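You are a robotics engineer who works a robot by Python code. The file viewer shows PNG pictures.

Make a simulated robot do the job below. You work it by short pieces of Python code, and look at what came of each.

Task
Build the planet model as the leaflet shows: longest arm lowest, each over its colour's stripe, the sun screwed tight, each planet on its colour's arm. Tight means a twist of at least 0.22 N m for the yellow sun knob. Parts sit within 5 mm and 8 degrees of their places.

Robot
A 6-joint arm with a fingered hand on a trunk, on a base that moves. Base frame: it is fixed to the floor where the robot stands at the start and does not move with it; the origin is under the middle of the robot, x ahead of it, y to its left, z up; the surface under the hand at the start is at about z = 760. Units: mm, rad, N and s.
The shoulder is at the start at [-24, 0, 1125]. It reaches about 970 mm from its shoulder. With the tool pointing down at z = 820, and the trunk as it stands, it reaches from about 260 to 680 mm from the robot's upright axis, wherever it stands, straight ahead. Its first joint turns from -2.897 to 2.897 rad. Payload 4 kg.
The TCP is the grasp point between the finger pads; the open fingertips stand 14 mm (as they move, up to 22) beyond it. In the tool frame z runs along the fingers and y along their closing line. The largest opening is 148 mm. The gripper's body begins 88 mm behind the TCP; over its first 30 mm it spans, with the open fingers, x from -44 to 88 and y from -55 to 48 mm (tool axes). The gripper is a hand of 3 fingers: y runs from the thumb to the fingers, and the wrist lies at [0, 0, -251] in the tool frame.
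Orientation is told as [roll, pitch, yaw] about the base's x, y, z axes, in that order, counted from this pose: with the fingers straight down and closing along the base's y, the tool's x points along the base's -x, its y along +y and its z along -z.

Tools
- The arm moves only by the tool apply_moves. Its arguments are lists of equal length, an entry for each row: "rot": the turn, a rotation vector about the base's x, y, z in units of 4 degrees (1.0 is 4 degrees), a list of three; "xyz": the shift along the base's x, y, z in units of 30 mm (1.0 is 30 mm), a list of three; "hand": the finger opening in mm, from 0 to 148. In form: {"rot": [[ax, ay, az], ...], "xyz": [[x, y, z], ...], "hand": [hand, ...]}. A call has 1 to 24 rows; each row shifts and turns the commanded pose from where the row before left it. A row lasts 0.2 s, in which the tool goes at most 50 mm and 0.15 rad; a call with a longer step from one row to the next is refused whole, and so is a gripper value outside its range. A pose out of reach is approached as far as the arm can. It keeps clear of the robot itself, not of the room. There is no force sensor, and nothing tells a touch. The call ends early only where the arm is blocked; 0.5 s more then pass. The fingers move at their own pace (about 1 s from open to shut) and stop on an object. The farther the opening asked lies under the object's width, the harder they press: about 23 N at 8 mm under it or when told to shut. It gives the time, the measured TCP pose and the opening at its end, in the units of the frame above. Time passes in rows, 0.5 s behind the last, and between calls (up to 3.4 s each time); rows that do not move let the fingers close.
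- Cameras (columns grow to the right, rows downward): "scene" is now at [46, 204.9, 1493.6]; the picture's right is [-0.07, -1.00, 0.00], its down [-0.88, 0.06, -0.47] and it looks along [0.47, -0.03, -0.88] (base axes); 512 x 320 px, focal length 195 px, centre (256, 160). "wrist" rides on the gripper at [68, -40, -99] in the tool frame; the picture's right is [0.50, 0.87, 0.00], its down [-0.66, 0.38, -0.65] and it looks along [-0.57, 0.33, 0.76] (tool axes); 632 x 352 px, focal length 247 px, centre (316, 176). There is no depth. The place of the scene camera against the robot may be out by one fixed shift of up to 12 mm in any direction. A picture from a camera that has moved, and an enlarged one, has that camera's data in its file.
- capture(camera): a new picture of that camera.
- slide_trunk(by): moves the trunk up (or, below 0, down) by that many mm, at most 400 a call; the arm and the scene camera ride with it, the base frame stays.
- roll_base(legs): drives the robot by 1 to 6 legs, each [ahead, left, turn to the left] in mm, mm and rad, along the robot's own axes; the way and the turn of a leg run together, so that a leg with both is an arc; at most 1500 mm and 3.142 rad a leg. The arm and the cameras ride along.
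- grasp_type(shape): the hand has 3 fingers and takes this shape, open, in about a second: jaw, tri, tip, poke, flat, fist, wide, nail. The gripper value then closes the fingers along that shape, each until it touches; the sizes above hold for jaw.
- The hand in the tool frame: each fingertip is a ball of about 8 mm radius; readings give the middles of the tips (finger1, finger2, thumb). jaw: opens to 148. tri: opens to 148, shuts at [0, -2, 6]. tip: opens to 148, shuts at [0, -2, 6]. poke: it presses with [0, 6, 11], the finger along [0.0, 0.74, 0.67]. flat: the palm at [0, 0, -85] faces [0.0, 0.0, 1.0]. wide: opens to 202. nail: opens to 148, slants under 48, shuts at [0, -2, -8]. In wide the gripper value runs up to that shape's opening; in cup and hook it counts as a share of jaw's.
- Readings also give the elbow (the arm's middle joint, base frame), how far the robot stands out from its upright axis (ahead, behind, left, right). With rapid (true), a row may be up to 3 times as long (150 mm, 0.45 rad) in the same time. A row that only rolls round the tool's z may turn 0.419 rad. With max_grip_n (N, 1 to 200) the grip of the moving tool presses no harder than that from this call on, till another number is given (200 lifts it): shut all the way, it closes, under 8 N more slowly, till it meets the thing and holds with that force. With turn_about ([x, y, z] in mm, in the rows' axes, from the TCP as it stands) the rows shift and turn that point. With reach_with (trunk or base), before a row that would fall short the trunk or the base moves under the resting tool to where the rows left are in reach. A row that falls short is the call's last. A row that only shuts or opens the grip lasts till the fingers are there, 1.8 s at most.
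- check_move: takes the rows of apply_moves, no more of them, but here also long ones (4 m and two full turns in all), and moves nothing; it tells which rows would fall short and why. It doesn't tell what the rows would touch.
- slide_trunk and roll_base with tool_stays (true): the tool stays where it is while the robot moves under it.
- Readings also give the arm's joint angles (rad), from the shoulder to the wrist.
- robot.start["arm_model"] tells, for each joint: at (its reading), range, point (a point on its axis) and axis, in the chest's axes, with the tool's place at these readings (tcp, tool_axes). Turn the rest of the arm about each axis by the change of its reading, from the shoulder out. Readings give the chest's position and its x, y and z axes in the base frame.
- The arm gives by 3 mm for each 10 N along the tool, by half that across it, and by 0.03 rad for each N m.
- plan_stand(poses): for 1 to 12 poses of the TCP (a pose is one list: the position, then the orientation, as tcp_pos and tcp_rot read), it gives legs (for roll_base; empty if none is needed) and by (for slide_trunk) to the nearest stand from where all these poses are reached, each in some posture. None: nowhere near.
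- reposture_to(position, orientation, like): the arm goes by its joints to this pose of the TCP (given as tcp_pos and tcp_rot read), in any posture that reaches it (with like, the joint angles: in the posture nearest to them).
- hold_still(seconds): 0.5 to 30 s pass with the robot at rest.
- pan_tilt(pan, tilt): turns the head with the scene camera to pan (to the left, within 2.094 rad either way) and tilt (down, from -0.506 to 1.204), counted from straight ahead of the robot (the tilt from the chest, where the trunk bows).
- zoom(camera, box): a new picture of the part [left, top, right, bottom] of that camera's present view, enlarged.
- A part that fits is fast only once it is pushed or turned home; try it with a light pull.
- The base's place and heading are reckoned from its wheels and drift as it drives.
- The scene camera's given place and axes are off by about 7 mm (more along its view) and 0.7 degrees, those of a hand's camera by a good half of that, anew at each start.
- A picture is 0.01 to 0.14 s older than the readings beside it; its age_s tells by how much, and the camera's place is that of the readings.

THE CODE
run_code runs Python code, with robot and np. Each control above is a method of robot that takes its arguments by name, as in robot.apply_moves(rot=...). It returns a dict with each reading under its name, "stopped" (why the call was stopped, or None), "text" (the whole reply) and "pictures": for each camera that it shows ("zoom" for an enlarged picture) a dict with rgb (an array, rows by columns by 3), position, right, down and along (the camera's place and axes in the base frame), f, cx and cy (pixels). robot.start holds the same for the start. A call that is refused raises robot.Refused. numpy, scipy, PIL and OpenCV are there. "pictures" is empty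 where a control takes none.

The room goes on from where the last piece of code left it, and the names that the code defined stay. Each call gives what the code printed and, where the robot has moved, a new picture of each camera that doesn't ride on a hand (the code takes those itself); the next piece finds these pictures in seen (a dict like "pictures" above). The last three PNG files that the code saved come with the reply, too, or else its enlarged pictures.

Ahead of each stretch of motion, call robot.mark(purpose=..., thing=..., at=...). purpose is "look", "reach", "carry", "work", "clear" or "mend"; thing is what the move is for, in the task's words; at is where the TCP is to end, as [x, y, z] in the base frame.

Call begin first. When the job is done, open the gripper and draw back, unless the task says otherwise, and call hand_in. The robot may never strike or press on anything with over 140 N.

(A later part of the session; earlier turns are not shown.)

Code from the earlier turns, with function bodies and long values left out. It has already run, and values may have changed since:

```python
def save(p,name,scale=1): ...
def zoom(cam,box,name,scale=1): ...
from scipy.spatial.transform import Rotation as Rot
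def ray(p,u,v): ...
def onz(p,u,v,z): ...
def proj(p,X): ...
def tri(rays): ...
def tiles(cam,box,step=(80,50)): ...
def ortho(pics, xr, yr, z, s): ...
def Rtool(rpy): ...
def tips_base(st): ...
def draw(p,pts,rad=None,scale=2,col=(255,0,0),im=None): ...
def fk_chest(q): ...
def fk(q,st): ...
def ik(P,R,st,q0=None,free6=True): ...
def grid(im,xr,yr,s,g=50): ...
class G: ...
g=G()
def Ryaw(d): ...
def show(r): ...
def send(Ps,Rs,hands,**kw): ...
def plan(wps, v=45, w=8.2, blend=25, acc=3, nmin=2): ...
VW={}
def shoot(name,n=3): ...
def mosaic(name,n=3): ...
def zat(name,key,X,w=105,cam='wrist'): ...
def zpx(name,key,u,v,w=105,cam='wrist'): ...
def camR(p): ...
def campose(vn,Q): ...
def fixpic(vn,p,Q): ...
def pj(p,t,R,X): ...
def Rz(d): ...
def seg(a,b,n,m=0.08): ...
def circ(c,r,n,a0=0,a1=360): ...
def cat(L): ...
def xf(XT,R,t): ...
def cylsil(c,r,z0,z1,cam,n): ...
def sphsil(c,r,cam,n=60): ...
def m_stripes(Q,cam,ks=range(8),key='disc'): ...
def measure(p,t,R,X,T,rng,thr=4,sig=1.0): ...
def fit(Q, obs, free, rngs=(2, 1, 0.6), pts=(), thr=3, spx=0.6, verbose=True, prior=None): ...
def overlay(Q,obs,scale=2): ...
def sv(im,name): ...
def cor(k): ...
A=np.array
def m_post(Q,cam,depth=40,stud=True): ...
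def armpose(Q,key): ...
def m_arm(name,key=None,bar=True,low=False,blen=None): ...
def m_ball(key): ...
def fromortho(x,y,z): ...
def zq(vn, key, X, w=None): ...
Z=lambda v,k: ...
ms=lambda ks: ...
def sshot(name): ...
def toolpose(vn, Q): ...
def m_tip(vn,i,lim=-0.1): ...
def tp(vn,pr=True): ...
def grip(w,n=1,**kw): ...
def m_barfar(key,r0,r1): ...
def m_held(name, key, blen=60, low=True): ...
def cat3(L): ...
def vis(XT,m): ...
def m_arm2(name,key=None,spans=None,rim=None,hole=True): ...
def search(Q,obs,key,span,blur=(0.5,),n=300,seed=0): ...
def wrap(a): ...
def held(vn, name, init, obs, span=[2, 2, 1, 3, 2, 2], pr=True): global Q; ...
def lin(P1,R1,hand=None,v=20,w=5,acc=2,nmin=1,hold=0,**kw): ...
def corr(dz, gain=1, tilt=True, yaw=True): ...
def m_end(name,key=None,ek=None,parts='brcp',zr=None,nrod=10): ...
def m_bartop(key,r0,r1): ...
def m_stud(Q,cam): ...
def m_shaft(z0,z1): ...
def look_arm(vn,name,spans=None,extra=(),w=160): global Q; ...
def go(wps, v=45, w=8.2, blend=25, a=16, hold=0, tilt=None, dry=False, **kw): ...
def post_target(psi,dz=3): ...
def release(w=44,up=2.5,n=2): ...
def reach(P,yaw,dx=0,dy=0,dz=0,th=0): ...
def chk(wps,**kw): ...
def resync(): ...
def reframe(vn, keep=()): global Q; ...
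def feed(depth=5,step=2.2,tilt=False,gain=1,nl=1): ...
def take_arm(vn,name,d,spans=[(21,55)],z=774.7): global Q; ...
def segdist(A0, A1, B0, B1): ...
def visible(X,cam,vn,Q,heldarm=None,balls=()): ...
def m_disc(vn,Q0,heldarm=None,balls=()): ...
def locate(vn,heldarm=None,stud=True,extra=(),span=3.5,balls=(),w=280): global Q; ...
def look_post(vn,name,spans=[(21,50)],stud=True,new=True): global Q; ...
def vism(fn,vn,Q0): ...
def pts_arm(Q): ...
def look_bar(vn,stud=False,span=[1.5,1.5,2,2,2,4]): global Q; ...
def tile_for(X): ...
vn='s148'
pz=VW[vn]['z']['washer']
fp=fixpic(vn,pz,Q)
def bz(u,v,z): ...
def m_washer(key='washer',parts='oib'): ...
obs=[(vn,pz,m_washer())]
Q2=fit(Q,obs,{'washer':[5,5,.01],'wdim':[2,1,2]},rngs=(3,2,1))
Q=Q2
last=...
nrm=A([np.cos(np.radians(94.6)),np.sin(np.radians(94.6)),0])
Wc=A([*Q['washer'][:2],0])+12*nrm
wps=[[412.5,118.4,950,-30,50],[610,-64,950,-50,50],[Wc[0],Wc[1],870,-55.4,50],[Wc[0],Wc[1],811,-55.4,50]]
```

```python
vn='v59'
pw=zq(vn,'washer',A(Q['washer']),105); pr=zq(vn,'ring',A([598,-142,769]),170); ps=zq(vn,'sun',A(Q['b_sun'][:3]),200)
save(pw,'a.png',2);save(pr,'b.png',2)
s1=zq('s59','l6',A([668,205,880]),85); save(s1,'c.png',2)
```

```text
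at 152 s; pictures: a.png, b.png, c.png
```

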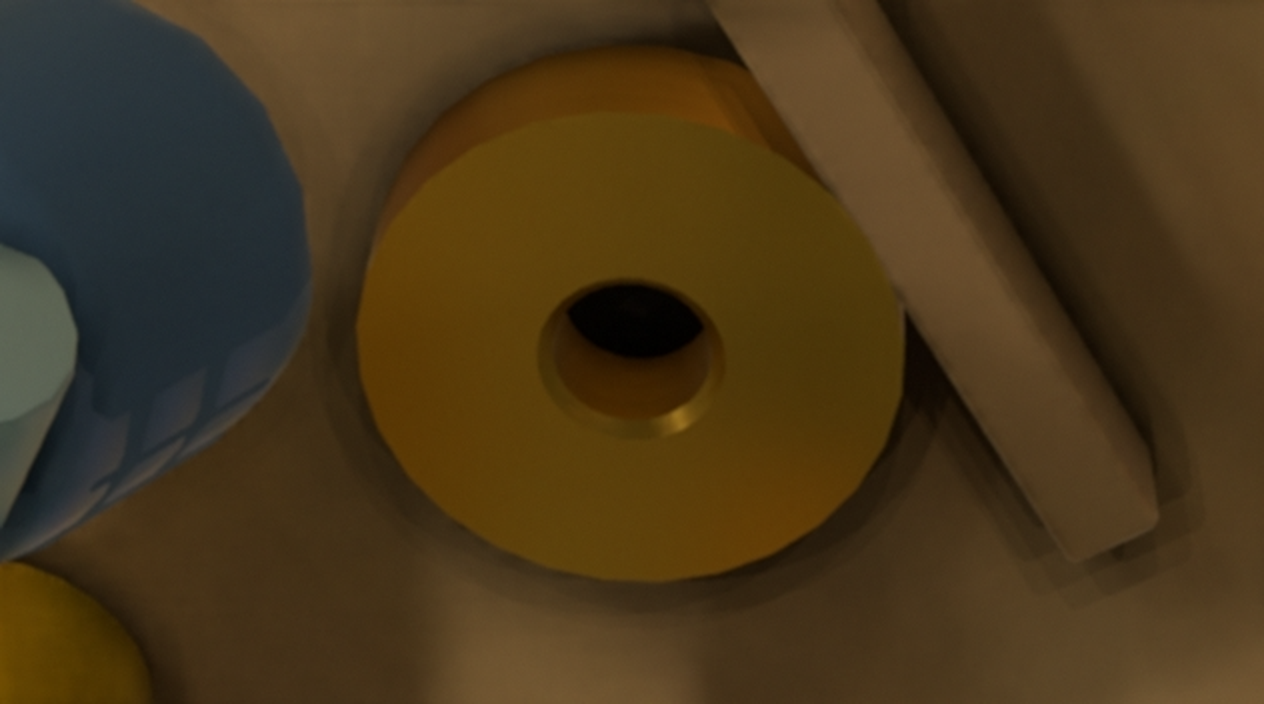

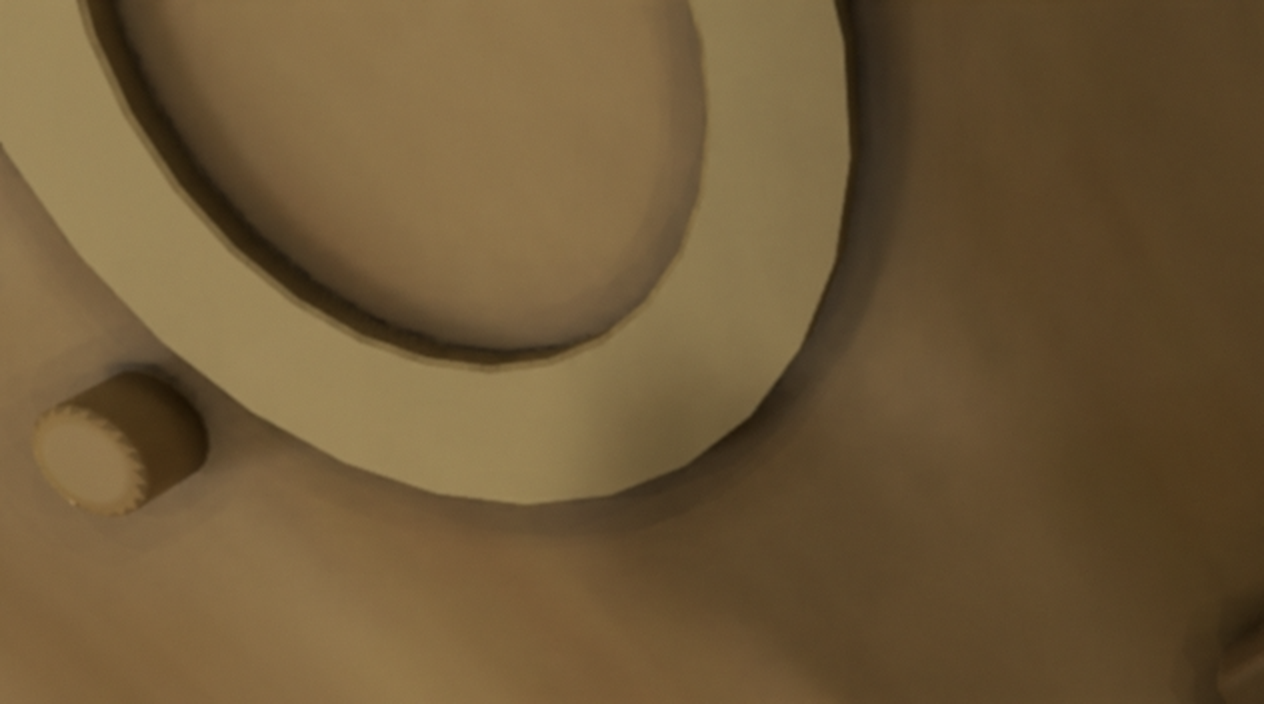

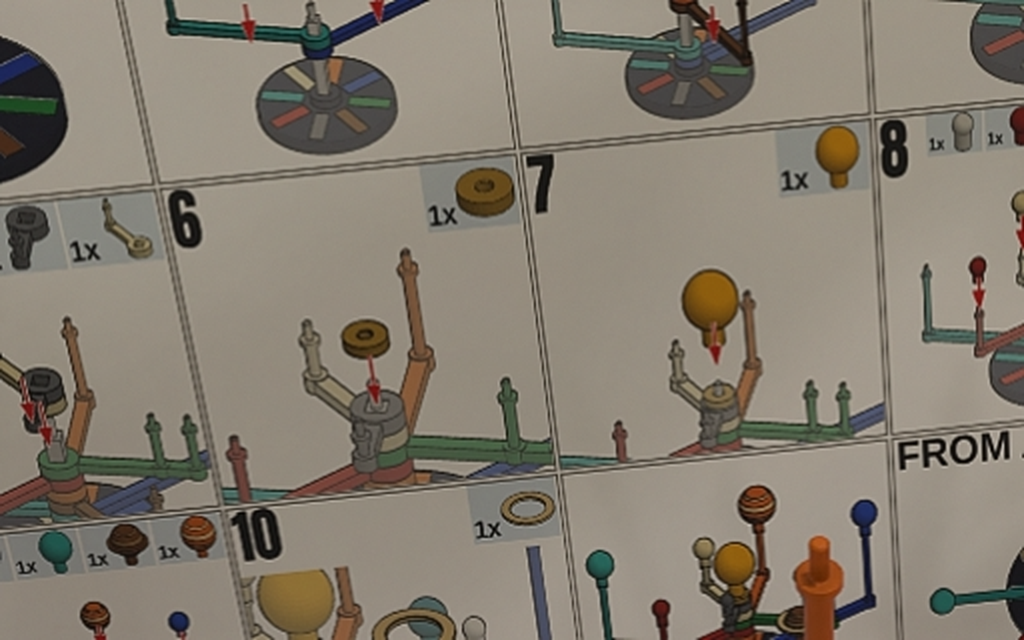

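```python
Q['wdim']=A([15.,5.1,8.]);Q['washer']=A([670,-131.8,774.]);Q['ring']=A([583,-148,769.]);Q['rdim']=A([29.5,20.5,3.])
def m_washer(key='washer',parts='oib',brange=(-55,30)):
    def f(Q,cam):
        x,y,z=Q[key][:3];ro,ri,h=Q['wdim'];c=A([x,y,z]);az=np.degrees(np.arctan2(cam[1]-y,cam[0]-x));L=[]
        R=np.eye(3) if len(Q[key])<5 else Rot.from_rotvec(np.radians([Q[key][3],Q[key][4],0])).as_matrix()
        if 'o' in parts: L.append(circ([0,0,0],ro,60))
        if 'i' in parts: L.append(circ([0,0,0],ri,24))
        if 'b' in parts: L.append(circ([0,0,-h],ro,20,az+brange[0],az+brange[1]))
        return xf(cat(L),R,c)
    return f
def m_ring(key='ring',parts='oi'):
    def f(Q,cam):
        x,y,z=Q[key][:3];ro,ri,h=Q['rdim'];c=A([x,y,z]);az=np.degrees(np.arctan2(cam[1]-y,cam[0]-x));L=[]
        R=np.eye(3) if len(Q[key])<5 else Rot.from_rotvec(np.radians([Q[key][3],Q[key][4],0])).as_matrix()
        if 'o' in parts: L.append(circ([0,0,0],ro,72))
        if 'i' in parts: L.append(circ([0,0,0],ri,60))
        if 'b' in parts: L.append(circ([0,0,-h],ri,20,az+180-50,az+180+50))
        return xf(cat(L),R,c)
    return f
sr=zq('s148','ring',A(Q['ring']),60); ss=zq('s148','sun',A(Q['b_sun'][:3]),60)
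ow=[('v59',pw,m_washer(brange=(-15,60))),('s148',pz,m_washer(brange=(-40,60)))]
Q2=search(Q,ow[:1],'washer',[3,3,0.01]);print(Q2['washer'])
Q2=fit(Q2,ow[:1],{'washer':[5,5,.01],'wdim':[2,1,2]},rngs=(1.5,1,.5))
orr=[('v59',pr,m_ring(parts='oib'))]
Q2=search(Q2,orr,'ring',[4,4,0.01]);Q2=fit(Q2,orr,{'ring':[5,5,.01],'rdim':[2,2,2]},rngs=(1.5,1,.5))
obs=ow+orr+[('s148',sr,m_ring(parts='oib')),('v59',ps,m_ball('b_sun')),('s148',ss,m_ball('b_sun'))]
Q3=fit(Q2,obs,{'washer':[5,5,5],'wdim':[2,1,2],'ring':[5,5,5],'rdim':[2,2,2],'b_sun':[3,3,3,1]},rngs=(2,1,.6))
im=overlay(Q3,obs[:1]);print(type(im))
```

```text
[ 670.15 -132.34  774.  ]
fit: [(103, 0.21)]
   washer [ 670.24 -132.3   774.  ] +- [0.03 0.03 0.01]
   wdim [15.14  5.21  7.62] +- [0.02 0.04 0.11]
fit: [(79, 0.42)]
   ring [ 581.53 -147.81  769.  ] +- [0.07 0.05 0.01]
   rdim [29.48 19.8   0.15] +- [0.07 0.06 0.14]
fit: [(103, 0.26), (99, 0.57), (79, 0.43), (152, 0.32), (45, 0.31), (43, 0.47)]
   washer [ 670.38 -132.38  773.72] +- [0.13 0.09 0.23]
   wdim [15.17  5.21  7.59] +- [0.03 0.04 0.1 ]
   ring [ 581.74 -147.01  770.72] +- [0.05 0.07 0.12]
   rdim [29.06 19.56  0.1 ] +- [0.05 0.04 0.12]
   b_sun [ 675.63 -181.1   812.55   25.62] +- [0.24 0.24 0.27 0.06]
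<class 'numpy.ndarray'>
at 152 s; pictures: 515_zoom.png, 516_zoom.png
```

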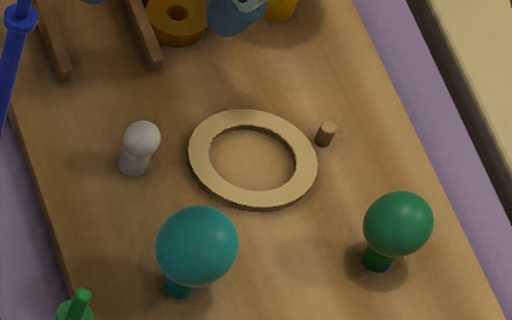

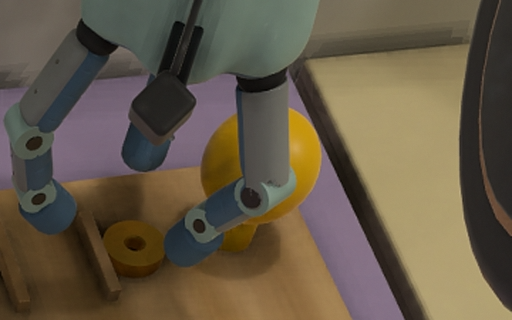

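```python
for k in ['washer','wdim','ring']: Q[k]=Q3[k]
Q['rdim']=A([29.1,19.6,4.])
P,R=toolpose('v59',Q);bias=P-g.P
T=A([*Q['washer'][:2],781.0])+11.5*nrm-bias
print(T)
go([[T[0],T[1],T[2]+12,-55,50],[T[0],T[1],T[2],-55,50,8]],blend=8)
shoot('v60',0);Q['n_v60']=np.zeros(6);tp('v60')
p=zq('v60','washer',A(Q['washer']),170);save(p,'a.png',2)
Q2=fit(Q,[('v60',p,vism(m_washer(parts='oi'),'v60',Q))],{'washer':[5,5,.01]},rngs=(1.5,1,.5))
P,R=toolpose('v60',Q);d=P-Q2['washer'];print('n,t',d@nrm,d@np.cross([0,0,1],nrm),d[2])
```

```text
[ 670.94 -119.72  782.48]
t 153.0 tcp [670.5, -120.1, 782.9] [0.0, -0.003, -0.965] err [-0.44 -0.38  0.42] w 52.6 stop None
   tips [[29.0, 16.3, 6.1], [-28.9, 16.9, 5.1], [-0.9, -32.9, 4.5]] q [0.099, 0.894, 0.0, 0.885, 0.021, 1.162, -0.724] chest [-38.1, -45.7, 1002.2] xy [31.7, -44.5, -0.012]
v60 tool [ 671.06 -120.12  781.7 ] rpy deg [  0.06  -0.14 -55.25] - cmd [ 0.13 -0.4  -0.78] rot err mrad [-1.36 -2.21 -4.3 ]
fit: [(83, 0.41)]
   washer [ 671.19 -131.08  773.72] +- [0.04 0.04 0.01]
n,t 10.93452256240192 -0.7558517434084367 7.986773615276775
at 153 s; pictures: scene, a.png
```

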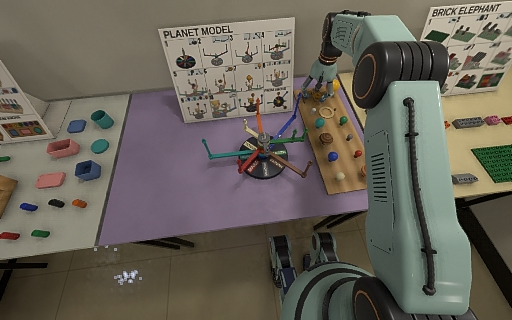

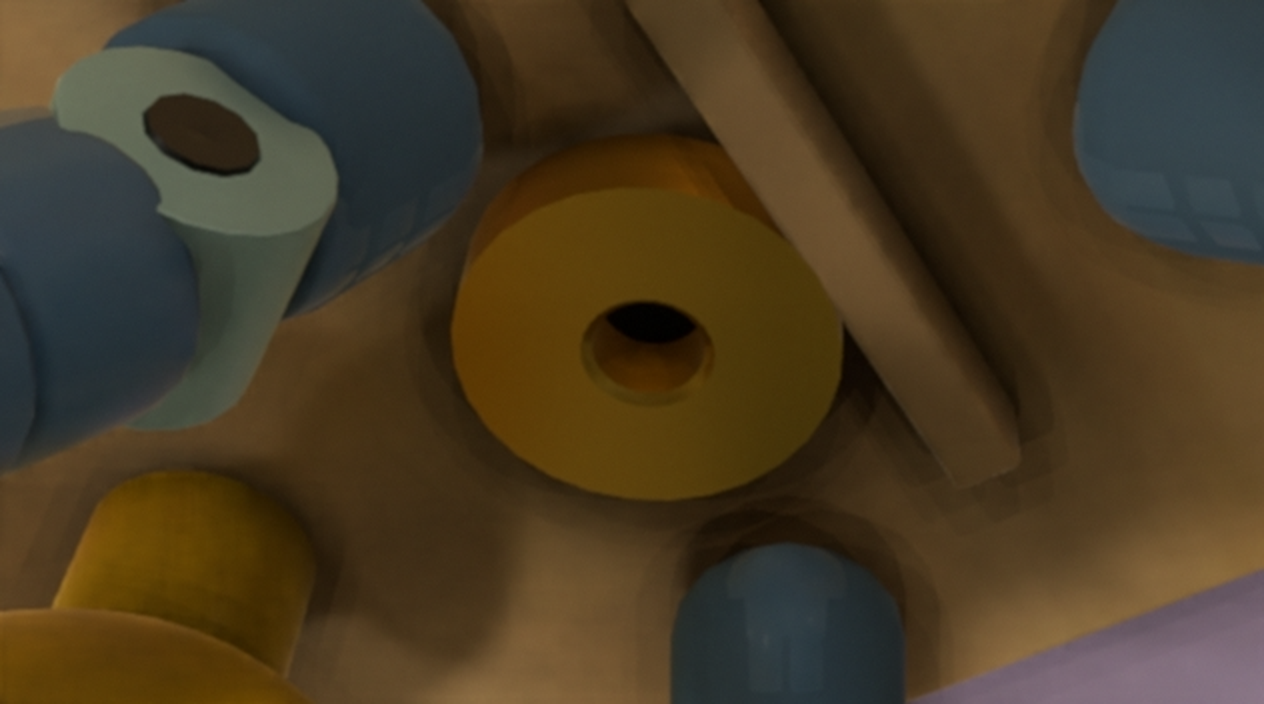

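```python
Q3=fit(Q,[('v60',p,vism(m_washer(parts='oi'),'v60',Q))],{'washer':[5,5,5]},rngs=(1.5,1,.5));d=P-Q3['washer'];print('n,t',d@nrm,d@np.cross([0,0,1],nrm),d[2])
dz=-min(1.2,max(0,d[2]-7.0))
P1=g.P+[0,0,dz]
send([P1,P1,P1],[g.R]*3,[24]*3,max_grip_n=15)
shoot('v61',0);Q['n_v61']=np.zeros(6);tp('v61')
p=zq('v61','washer',A(Q['washer']),170);save(p,'a.png',2)
```

```text
fit: [(83, 0.17)]
   washer [ 671.5  -131.3   773.22] +- [0.14 0.1  0.22]
n,t 11.177997676910534 -0.46601558233969753 8.4869263121019
t 154.1 tcp [670.5, -120.6, 782.5] [0.0, -0.003, -0.963] err [-0.44 -0.88  1.22] w 34.8 stop None
   tips [[10.6, 7.4, 0.4], [-14.1, 12.1, 2.7], [0.3, -23.3, 3.9]] q [0.101, 0.894, 0.0, 0.885, 0.023, 1.162, -0.726] chest [-38.3, -45.6, 1002.2] xy [31.7, -44.5, -0.012]
v61 tool [ 670.98 -120.55  781.27] rpy deg [  0.1   -0.16 -55.19] - cmd [ 0.05 -0.83 -0.01] rot err mrad [-1.32 -3.12 -3.39]
at 154 s; pictures: scene, a.png
```

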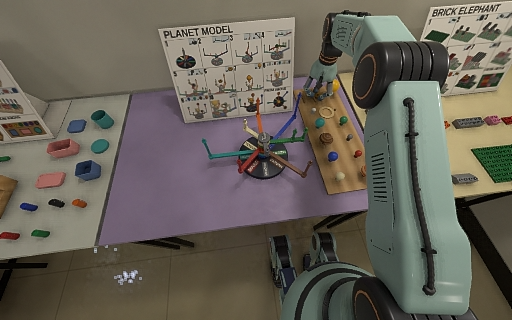

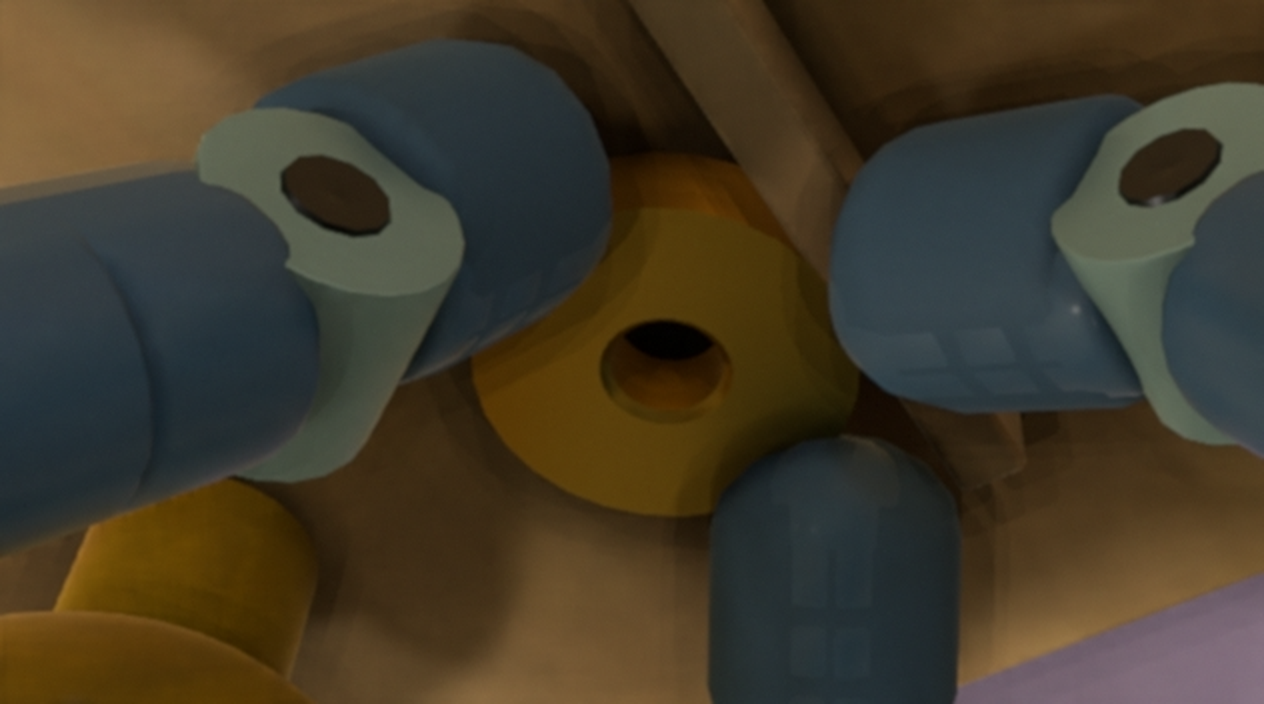

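```python
sshot('s61');Q['n_s61']=np.zeros(6)
ps=zq('s61','washer',A(Q['washer']),40);save(ps,'b.png',2)
Q2=dict(Q);Q2['washer']=A([672.5,-131.5,773.2])
m=vism(m_washer(parts='oi'),'v61',Q2)
Q2=search(Q2,[('v61',p,m)],'washer',[3,3,.01])
Q2=fit(Q2,[('v61',p,vism(m_washer(parts='oi'),'v61',Q2))],{'washer':[5,5,1]},rngs=(1.5,1,.5))
P,R=toolpose('v61',Q);print('washer in tool',R.T@(Q2['washer']-P))
for t in g.st['fingertips']:
    c=P+R@A(t)-Q2['washer'];print(np.round(c,1),'r',np.hypot(*c[:2]),'az',np.degrees(np.arctan2(c[1],c[0])))
sv(overlay(Q2,[('v61',p,m)]),'a.png')
```

```text
fit: [(49, 0.18)]
   washer [ 673.36 -131.09  773.18] +- [0.22 0.16 0.34]
washer in tool [-9.99 -4.08  8.11]
[-2.3 23.5  7.7] r 23.58632211515908 az 95.71283362547184
[15.6  5.9  5.5] r 16.682923175171048 az 20.59309638330281
[-21.7  -2.5   4.1] r 21.810945138397006 az -173.37566942267662
at 154 s; pictures: b.png, a.png
```

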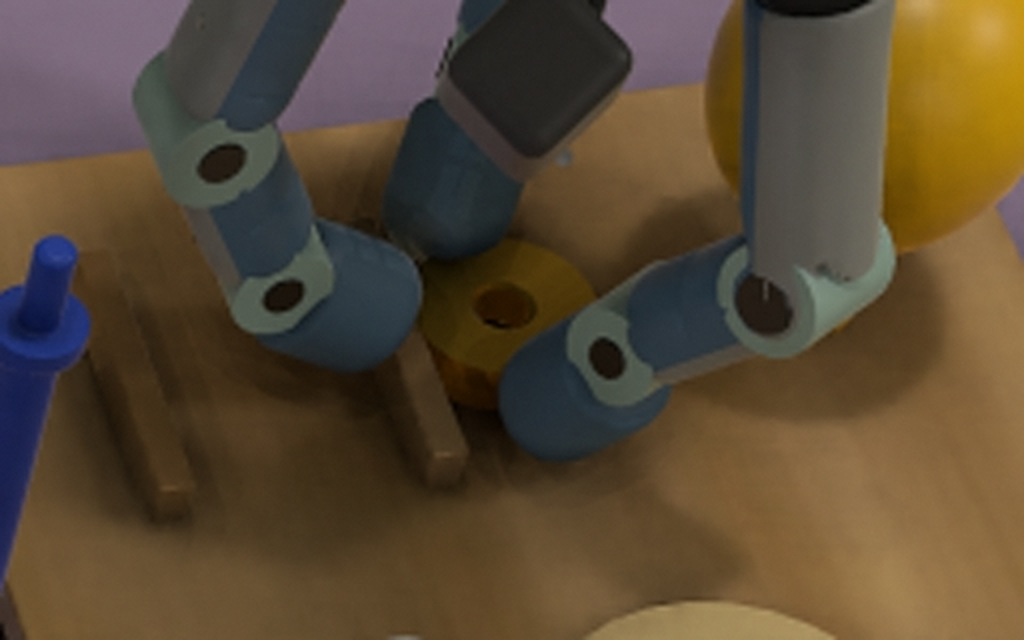

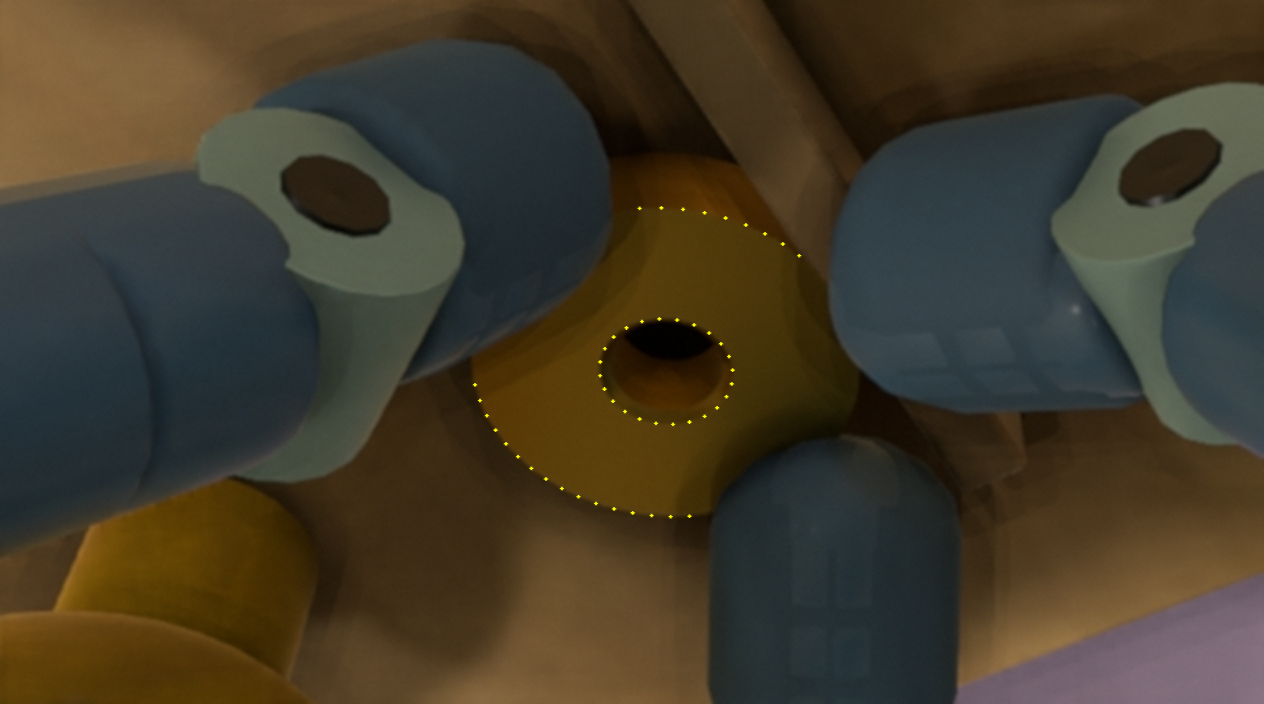

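```python
Q['washer']=Q2['washer']
robot.mark(purpose='mend',thing='washer',at=[672.5,-119,779.5])
P1=A([g.P[0]+1.5,g.P[1]+1.0,779.3])
send([g.P,g.P,(g.P+P1)/2,P1],[g.R]*4,[46]*4)
shoot('v62',0);Q['n_v62']=np.zeros(6);tp('v62')
p=zq('v62','washer',A(Q['washer']),170)
Q2=search(Q,[('v62',p,vism(m_washer(parts='oi'),'v62',Q))],'washer',[2,2,.01])
Q2=fit(Q2,[('v62',p,vism(m_washer(parts='oi'),'v62',Q2))],{'washer':[5,5,2]},rngs=(1.5,1,.5))
def tiprel(vn,X):
    P,R=toolpose(vn,Q);print('in tool',R.T@(A(X[:3])-P))
    for t in VW[vn]['st']['fingertips']:
        c=P+R@A(t)-X[:3];print('  tip r %.1f az %.0f dz %.1f'%(np.hypot(*c[:2]),np.degrees(np.arctan2(c[1],c[0])),c[2]))
tiprel('v62',Q2['washer']);save(p,'a.png',2)
sshot('s62');Q['n_s62']=np.zeros(6);save(zq('s62','washer',A(Q['washer']),40),'b.png',2)
```

```text
t 155.7 tcp [670.4, -119.5, 781.3] [-0.003, -0.001, -0.966] err [-2.04 -0.78  2.  ] w 45.1 stop None
   tips [[16.2, 10.9, 1.0], [-17.9, 16.2, 2.9], [-0.7, -29.1, 3.8]] q [0.098, 0.906, 0.0, 0.867, 0.017, 1.175, -0.721] chest [-38.3, -45.7, 1002.2] xy [31.7, -44.5, -0.012]
v62 tool [ 671.47 -120.74  782.32] rpy deg [ -0.17   0.05 -55.23] - cmd [-0.97 -2.02  3.02] rot err mrad [-0.89  2.94 -3.94]
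fit: [(73, 0.19)]
   washer [ 672.7  -132.28  775.4 ] +- [0.15 0.11 0.24]
in tool [-10.19  -5.54   6.93]
  tip r 31.1 az 93 dz 5.9
  tip r 23.1 az 15 dz 4.0
  tip r 25.4 az -167 dz 3.2
at 156 s; pictures: scene, a.png, b.png
```

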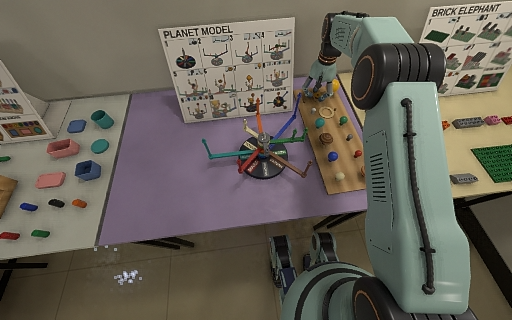

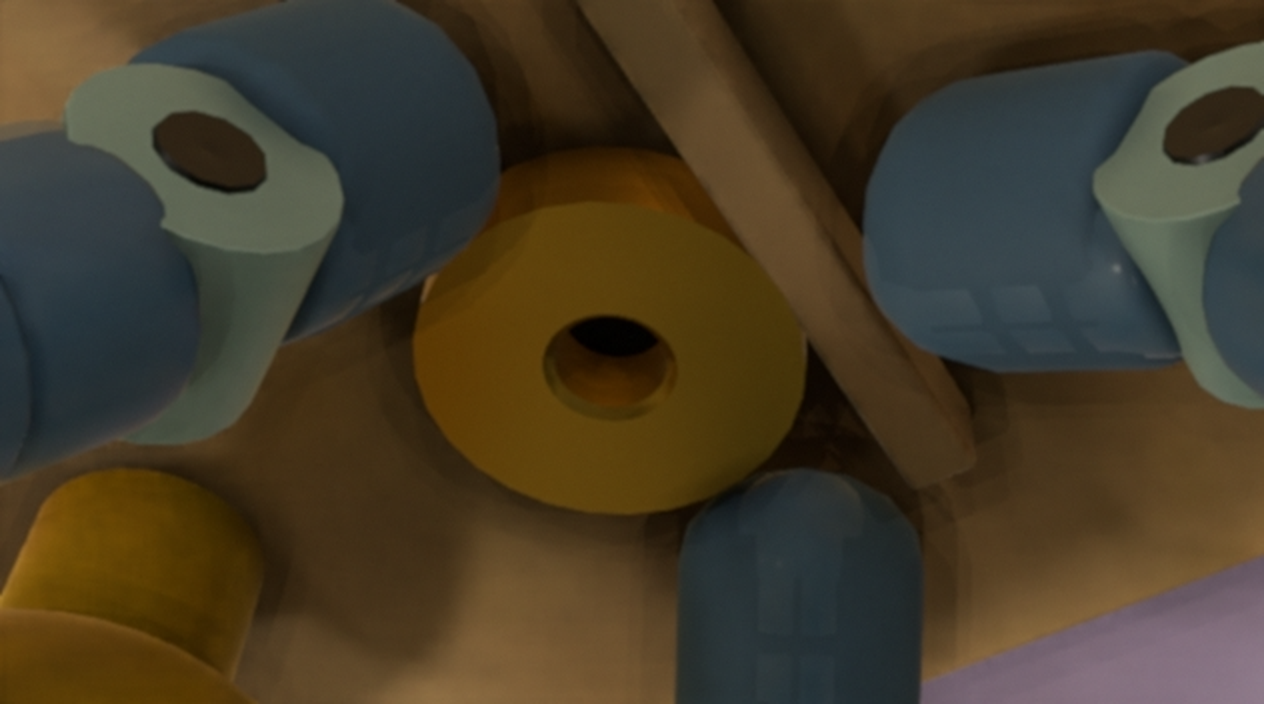

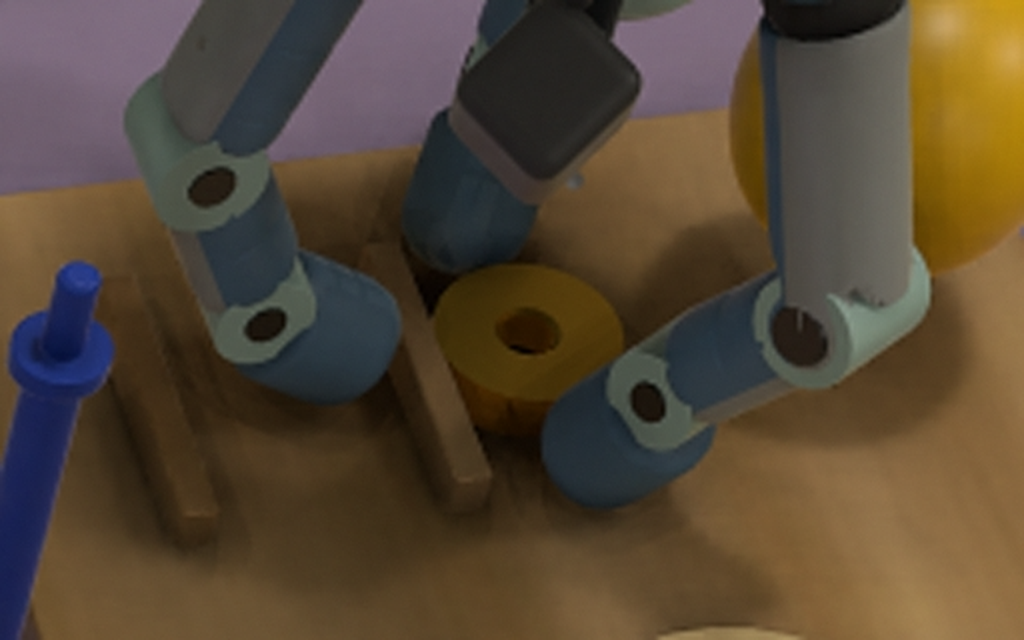

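```python
P1=A([671.6,-121.0,783.2])
send([P1]*5,[g.R]*5,[46,46,35,35,35],max_grip_n=3)
def wlook(vn,X0,span=2,sz=2):
    shoot(vn,0);Q['n_'+vn]=np.zeros(6);tp(vn)
    p=zq(vn,'washer',A(X0),170);Q2=dict(Q);Q2['washer']=A(X0,float)
    Q2=search(Q2,[(vn,p,vism(m_washer(parts='oi'),vn,Q2))],'washer',[span,span,.01])
    ob=[(vn,p,vism(m_washer(parts='oi'),vn,Q2))]
    Q2=fit(Q2,ob,{'washer':[5,5,sz]},rngs=(1.5,1,.5))
    tiprel(vn,Q2['washer']);sv(overlay(Q2,ob),'a.png');Q['washer']=Q2['washer']
wlook('v63',[672.7,-131.5,773.7])
```

```text
t 157.5 tcp [671.7, -120.7, 782.0] [0.001, 0.0, -0.965] err [ 0.1  0.3 -1.2] w 35.2 stop None
   tips [[16.7, 9.8, 3.5], [-20.2, 12.5, 4.7], [0.3, -24.6, 4.4]] q [0.101, 0.899, 0.0, 0.873, 0.021, 1.171, -0.726] chest [-37.9, -45.8, 1002.2] xy [31.7, -44.5, -0.012]
v63 tool [ 672.01 -122.15  781.1 ] rpy deg [  0.05   0.02 -55.2 ] - cmd [ 0.41 -1.15 -2.1 ] rot err mrad [ 0.8  -0.43 -3.57]
fit: [(64, 0.21)]
   washer [ 673.36 -131.55  772.88] +- [0.18 0.11 0.27]
in tool [-8.49 -4.27  8.22]
  tip r 28.8 az 96 dz 4.7
  tip r 20.4 az -0 dz 3.5
  tip r 22.2 az -169 dz 3.8
at 158 s; pictures: scene, a.png
```

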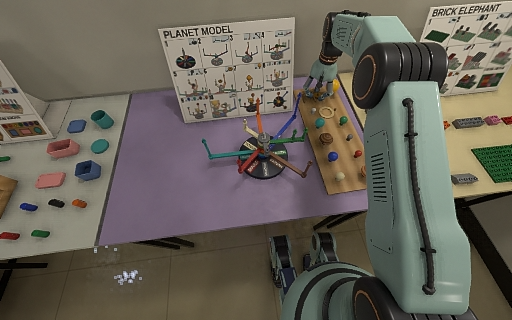

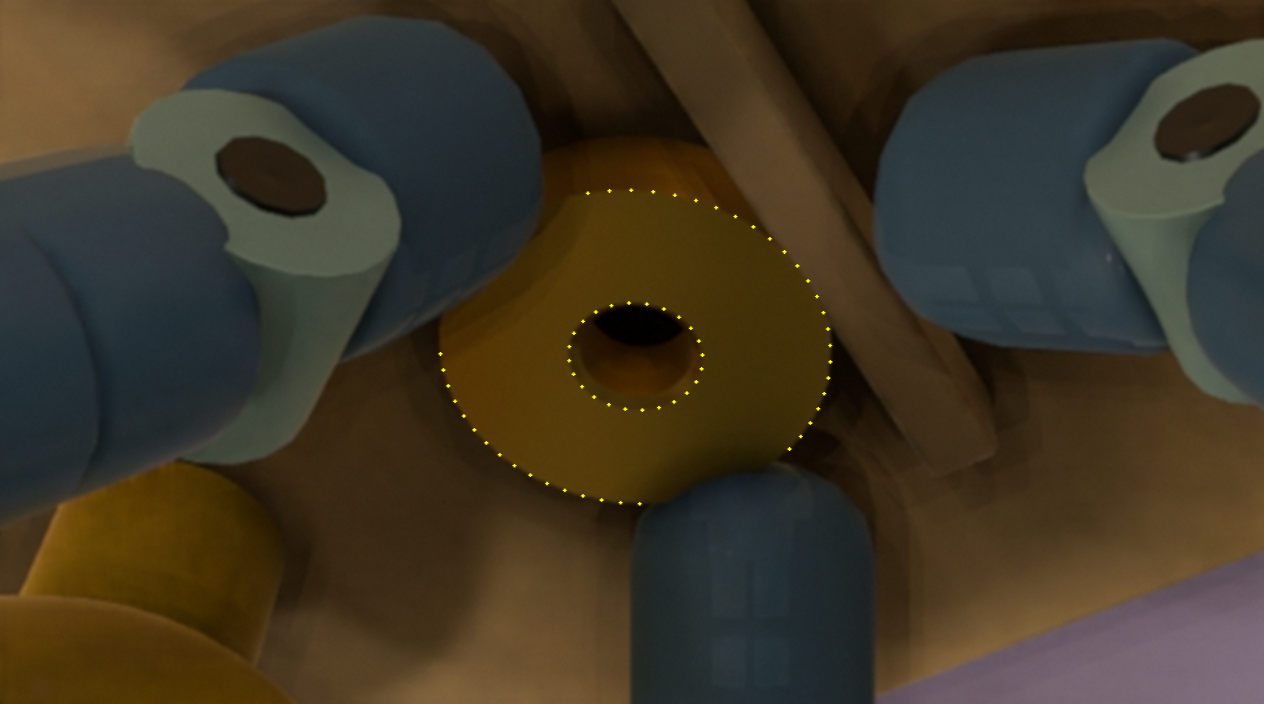

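```python
robot.mark(purpose='carry',thing='washer',at=[642.5,-127.5,788])
P0=g.P.copy()
go([[P0[0]-1,P0[1]-1,P0[2]+6,-55,35,4],[P0[0]-29,P0[1]-6.5,P0[2]+6,-55,35,10]],blend=4)
wlook('v64',A(Q['washer'])+[-29,-6.5,5],3,4)
sshot('s64');Q['n_s64']=np.zeros(6);save(zq('s64','washer',A(Q['washer']),40),'b.png',2)
```

```text
t 158.9 tcp [642.3, -127.2, 789.5] [0.002, -0.002, -0.965] err [-0.3  0.3  0.3] w 34.7 stop None
   tips [[21.9, 11.8, 6.5], [-22.7, 13.6, 6.5], [-0.5, -26.3, 6.5]] q [0.117, 0.789, 0.0, 1.08, 0.026, 1.072, -0.745] chest [-38.1, -45.7, 1002.2] xy [31.7, -44.5, -0.012]
v64 tool [ 642.27 -126.99  788.43] rpy deg [  0.12  -0.04 -55.23] - cmd [-0.33  0.51 -0.77] rot err mrad [ 0.71 -2.13 -4.  ]
fit: [(14, 0.79)]
   washer [ 646.66 -141.45  773.52] +- [0.6  0.37 0.94]
in tool [-14.37  -4.67  14.91]
  tip r 39.8 az 100 dz 8.4
  tip r 20.1 az 10 dz 8.5
  tip r 25.7 az -178 dz 8.4
at 159 s; pictures: scene, a.png, b.png
```

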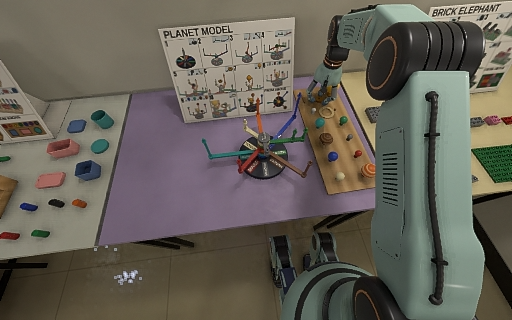

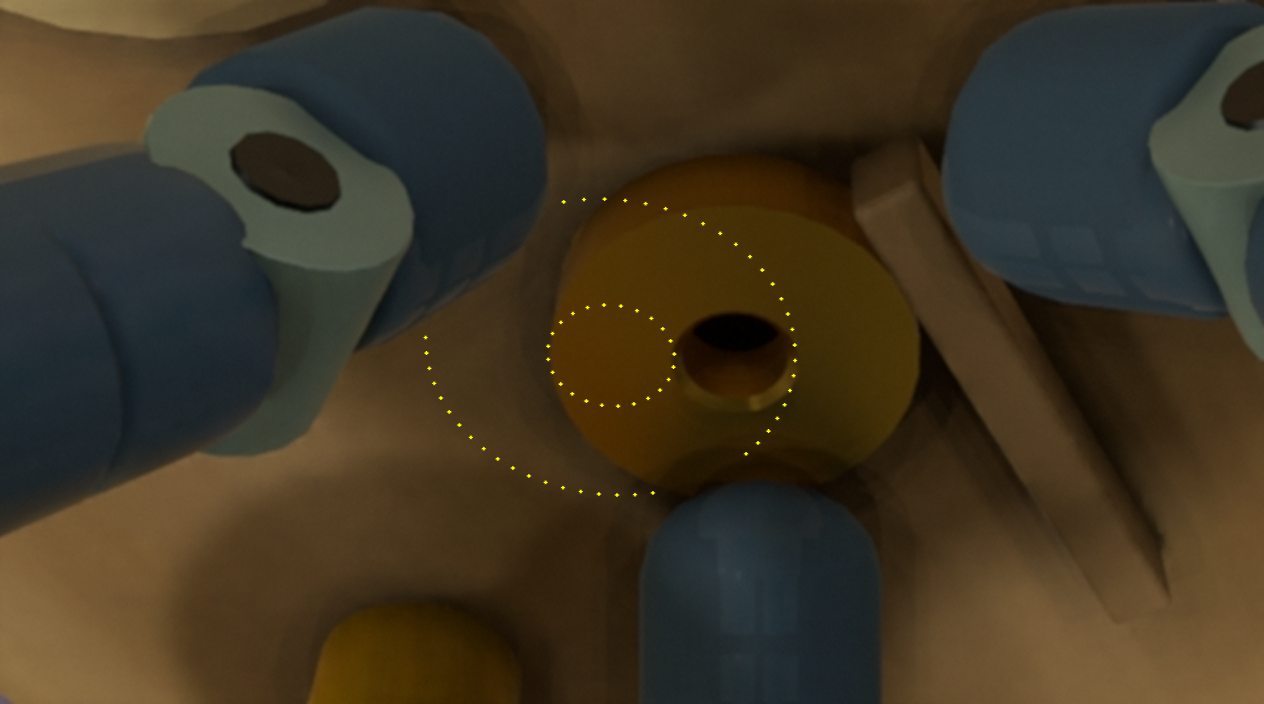

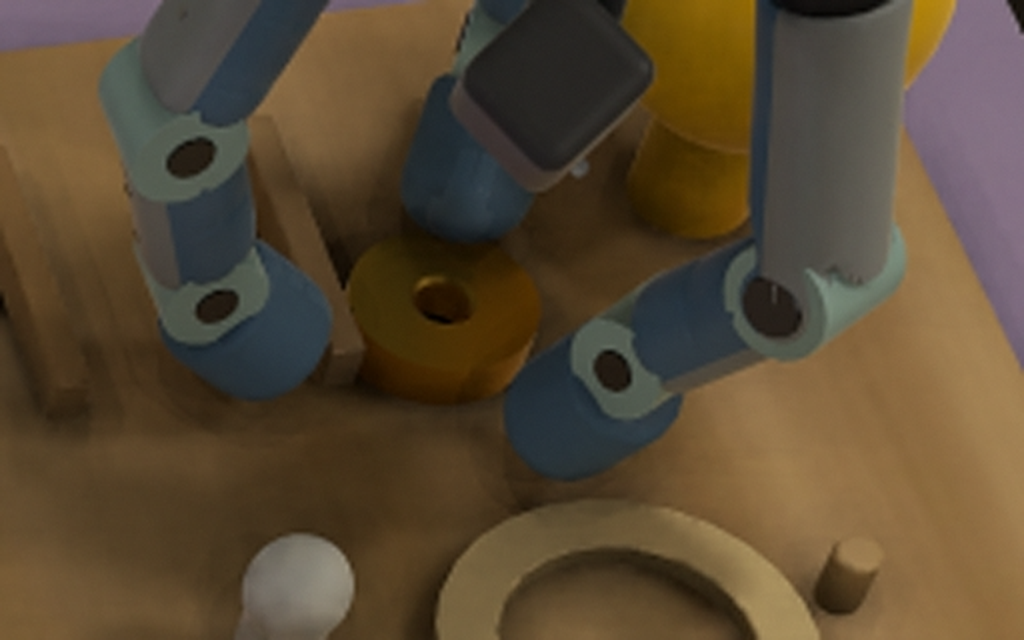

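```python
vn='v64';p=VW[vn]['z']['washer'];fp=fixpic(vn,p,Q)
X=onz(fp,735/2,360/2,773.5);print(X)
Q2=dict(Q);Q2['washer']=X
ob=[(vn,p,vism(m_washer(parts='oi'),vn,Q2))];Q2=search(Q2,ob,'washer',[1,1,.01]);Q2=fit(Q2,ob,{'washer':[5,5,2]},rngs=(1.5,1,.5));Q['washer']=Q2['washer'];tiprel(vn,Q['washer'])
zt=Q['washer'][2]
for nm,(u,v) in dict(near_r=(856,212),near_l=(912,182),far_r=(1115,622),far_l=(1168,598)).items(): print(nm,onz(fp,u/2,v/2,zt),onz(fp,u/2,v/2,zt-1))
for nm,(u,v) in dict(nearb_r=(852,160),nearb_l=(918,137)).items(): print(nm,onz(fp,u/2,v/2,zt-7.7))
pr=zq(vn,'ring',A(Q['ring']),200);save(pr,'b.png',2)
Q2=search(Q,[(vn,pr,vism(m_ring(parts='oi'),vn,Q))],'ring',[2,2,.01]);Q2=fit(Q2,[(vn,pr,vism(m_ring(parts='oi'),vn,Q2))],{'ring':[3,3,1]},rngs=(1.5,1,.5))
```

```text
[ 651.37 -132.4   773.5 ]
fit: [(73, 0.2)]
   washer [ 651.48 -132.39  773.78] +- [0.18 0.1  0.27]
in tool [-9.68  4.46 14.66]
  tip r 32.4 az 112 dz 8.2
  tip r 15.9 az -20 dz 8.2
  tip r 32.1 az -162 dz 8.1
near_r [ 642.4  -117.51  773.78] [ 643.   -117.73  772.78]
near_l [ 641.78 -112.56  773.78] [ 642.38 -112.74  772.78]
far_r [ 693.86 -113.91  773.78] [ 694.88 -114.11  772.78]
far_l [ 692.98 -108.49  773.78] [ 693.99 -108.65  772.78]
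nearb_r [ 642.37 -117.56  766.08]
nearb_l [ 642.71 -111.96  766.08]
fit: [(108, 0.54)]
   ring [ 582.03 -145.47  770.85] +- [0.03 0.05 0.11]
at 159 s; pictures: b.png
```

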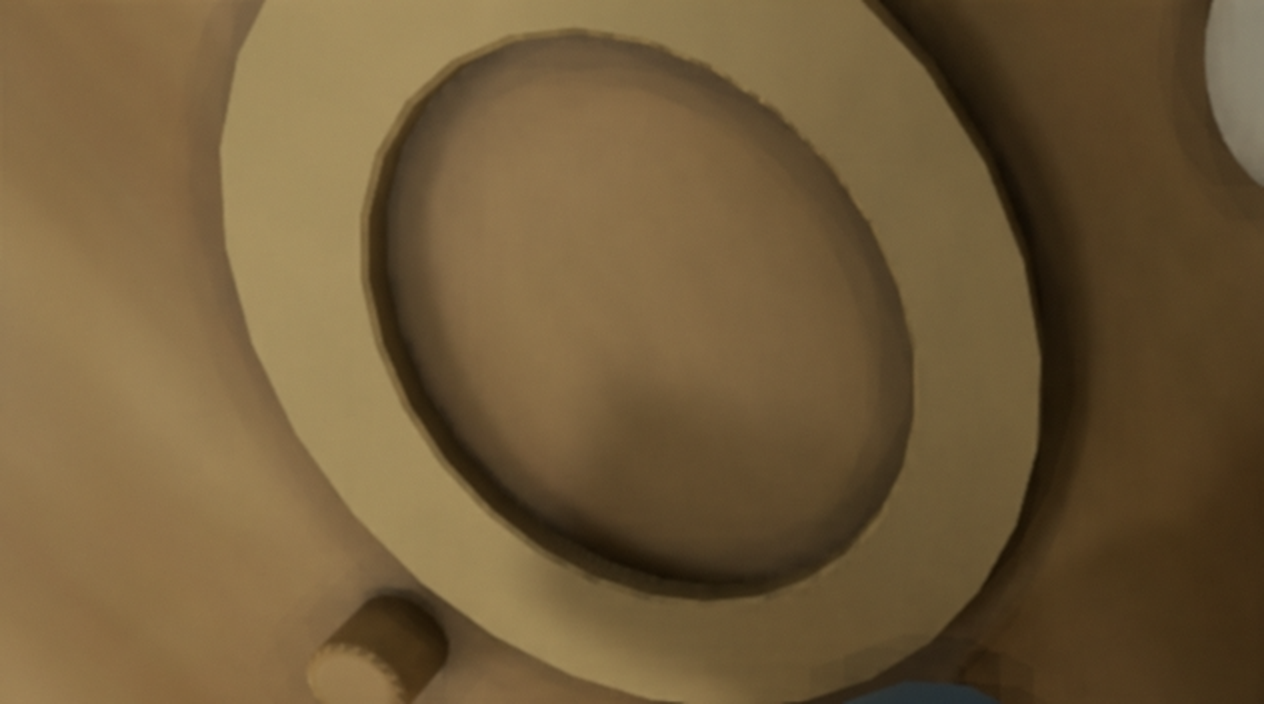

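```python
robot.mark(purpose='reach',thing='washer',at=[646.5,-135.3,775])
go([[642.8,-127.8,796,-53,35],[646.5,-135.5,816,-16,35]],blend=6)
r=robot.grasp_type(shape='nail');print(r['text']);g.st=r;g.hand=148
grip(42,max_grip_n=5)
shoot('v65');Q['n_v65']=np.zeros(6);tp('v65');save(mosaic('v65'),'a.png',1)
sshot('s65');Q['n_s65']=np.zeros(6);save(zq('s65','hand',A([646,-135,815]),55),'b.png',2)
```

```text
t 160.8 tcp [645.1, -136.6, 815.0] [0.003, -0.003, -0.284] err [-1.4 -1.1 -1. ] w 34.0 stop None
   tips [[21.9, 11.8, 6.5], [-22.7, 13.6, 6.5], [-0.5, -26.3, 6.5]] q [0.131, 0.773, 0.0, 1.033, 0.031, 1.134, -1.44] chest [-38.0, -45.7, 1002.2] xy [31.7, -44.5, -0.012]
time: 161.7
tcp_pos: [645.1, -136.5, 814.9]
tcp_rot: [0.003, -0.003, -0.286]
grip_width: 137.6
shape: nail
fingertips: [[64.4, 38.5, 8.0], [-70.0, 39.7, 6.7], [-0.4, -79.2, 6.7]]
joint angles: [0.129, 0.773, 0.0, 1.033, 0.031, 1.134, -1.438]
elbow: [321.4, -86.8, 1174.0]
trunk travel left (down, up): [-145.0, 172.0]
robot x, y, heading: [31.7, -44.5, -0.012]
stands out: [706.0, 316.0, 339.0, 260.0]
chest position: [-37.9, -45.7, 1002.2]
chest axes: [[0.9802, -0.012, -0.1978], [0.0123, 0.9999, 0.0], [0.1978, -0.0024, 0.9802]]
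head pan, tilt: [-0.07, 1.08]
t 164.5 tcp [645.2, -136.5, 814.9] [0.003, -0.003, -0.286] err [-1.3 -1.  -1.1] w 40.0 stop None
   tips [[21.4, 13.3, -9.5], [-23.1, 13.4, -9.7], [-0.6, -28.1, -9.1]] q [0.129, 0.773, 0.0, 1.033, 0.031, 1.134, -1.438] chest [-37.9, -45.7, 1002.2] xy [31.7, -44.5, -0.012]
v65 tool [ 645.9  -136.53  815.27] rpy deg [  0.23  -0.17 -16.48] - cmd [-0.6  -1.03 -0.73] rot err mrad [ 3.07 -4.07 -8.39]
at 165 s; pictures: scene, a.png, b.png
```

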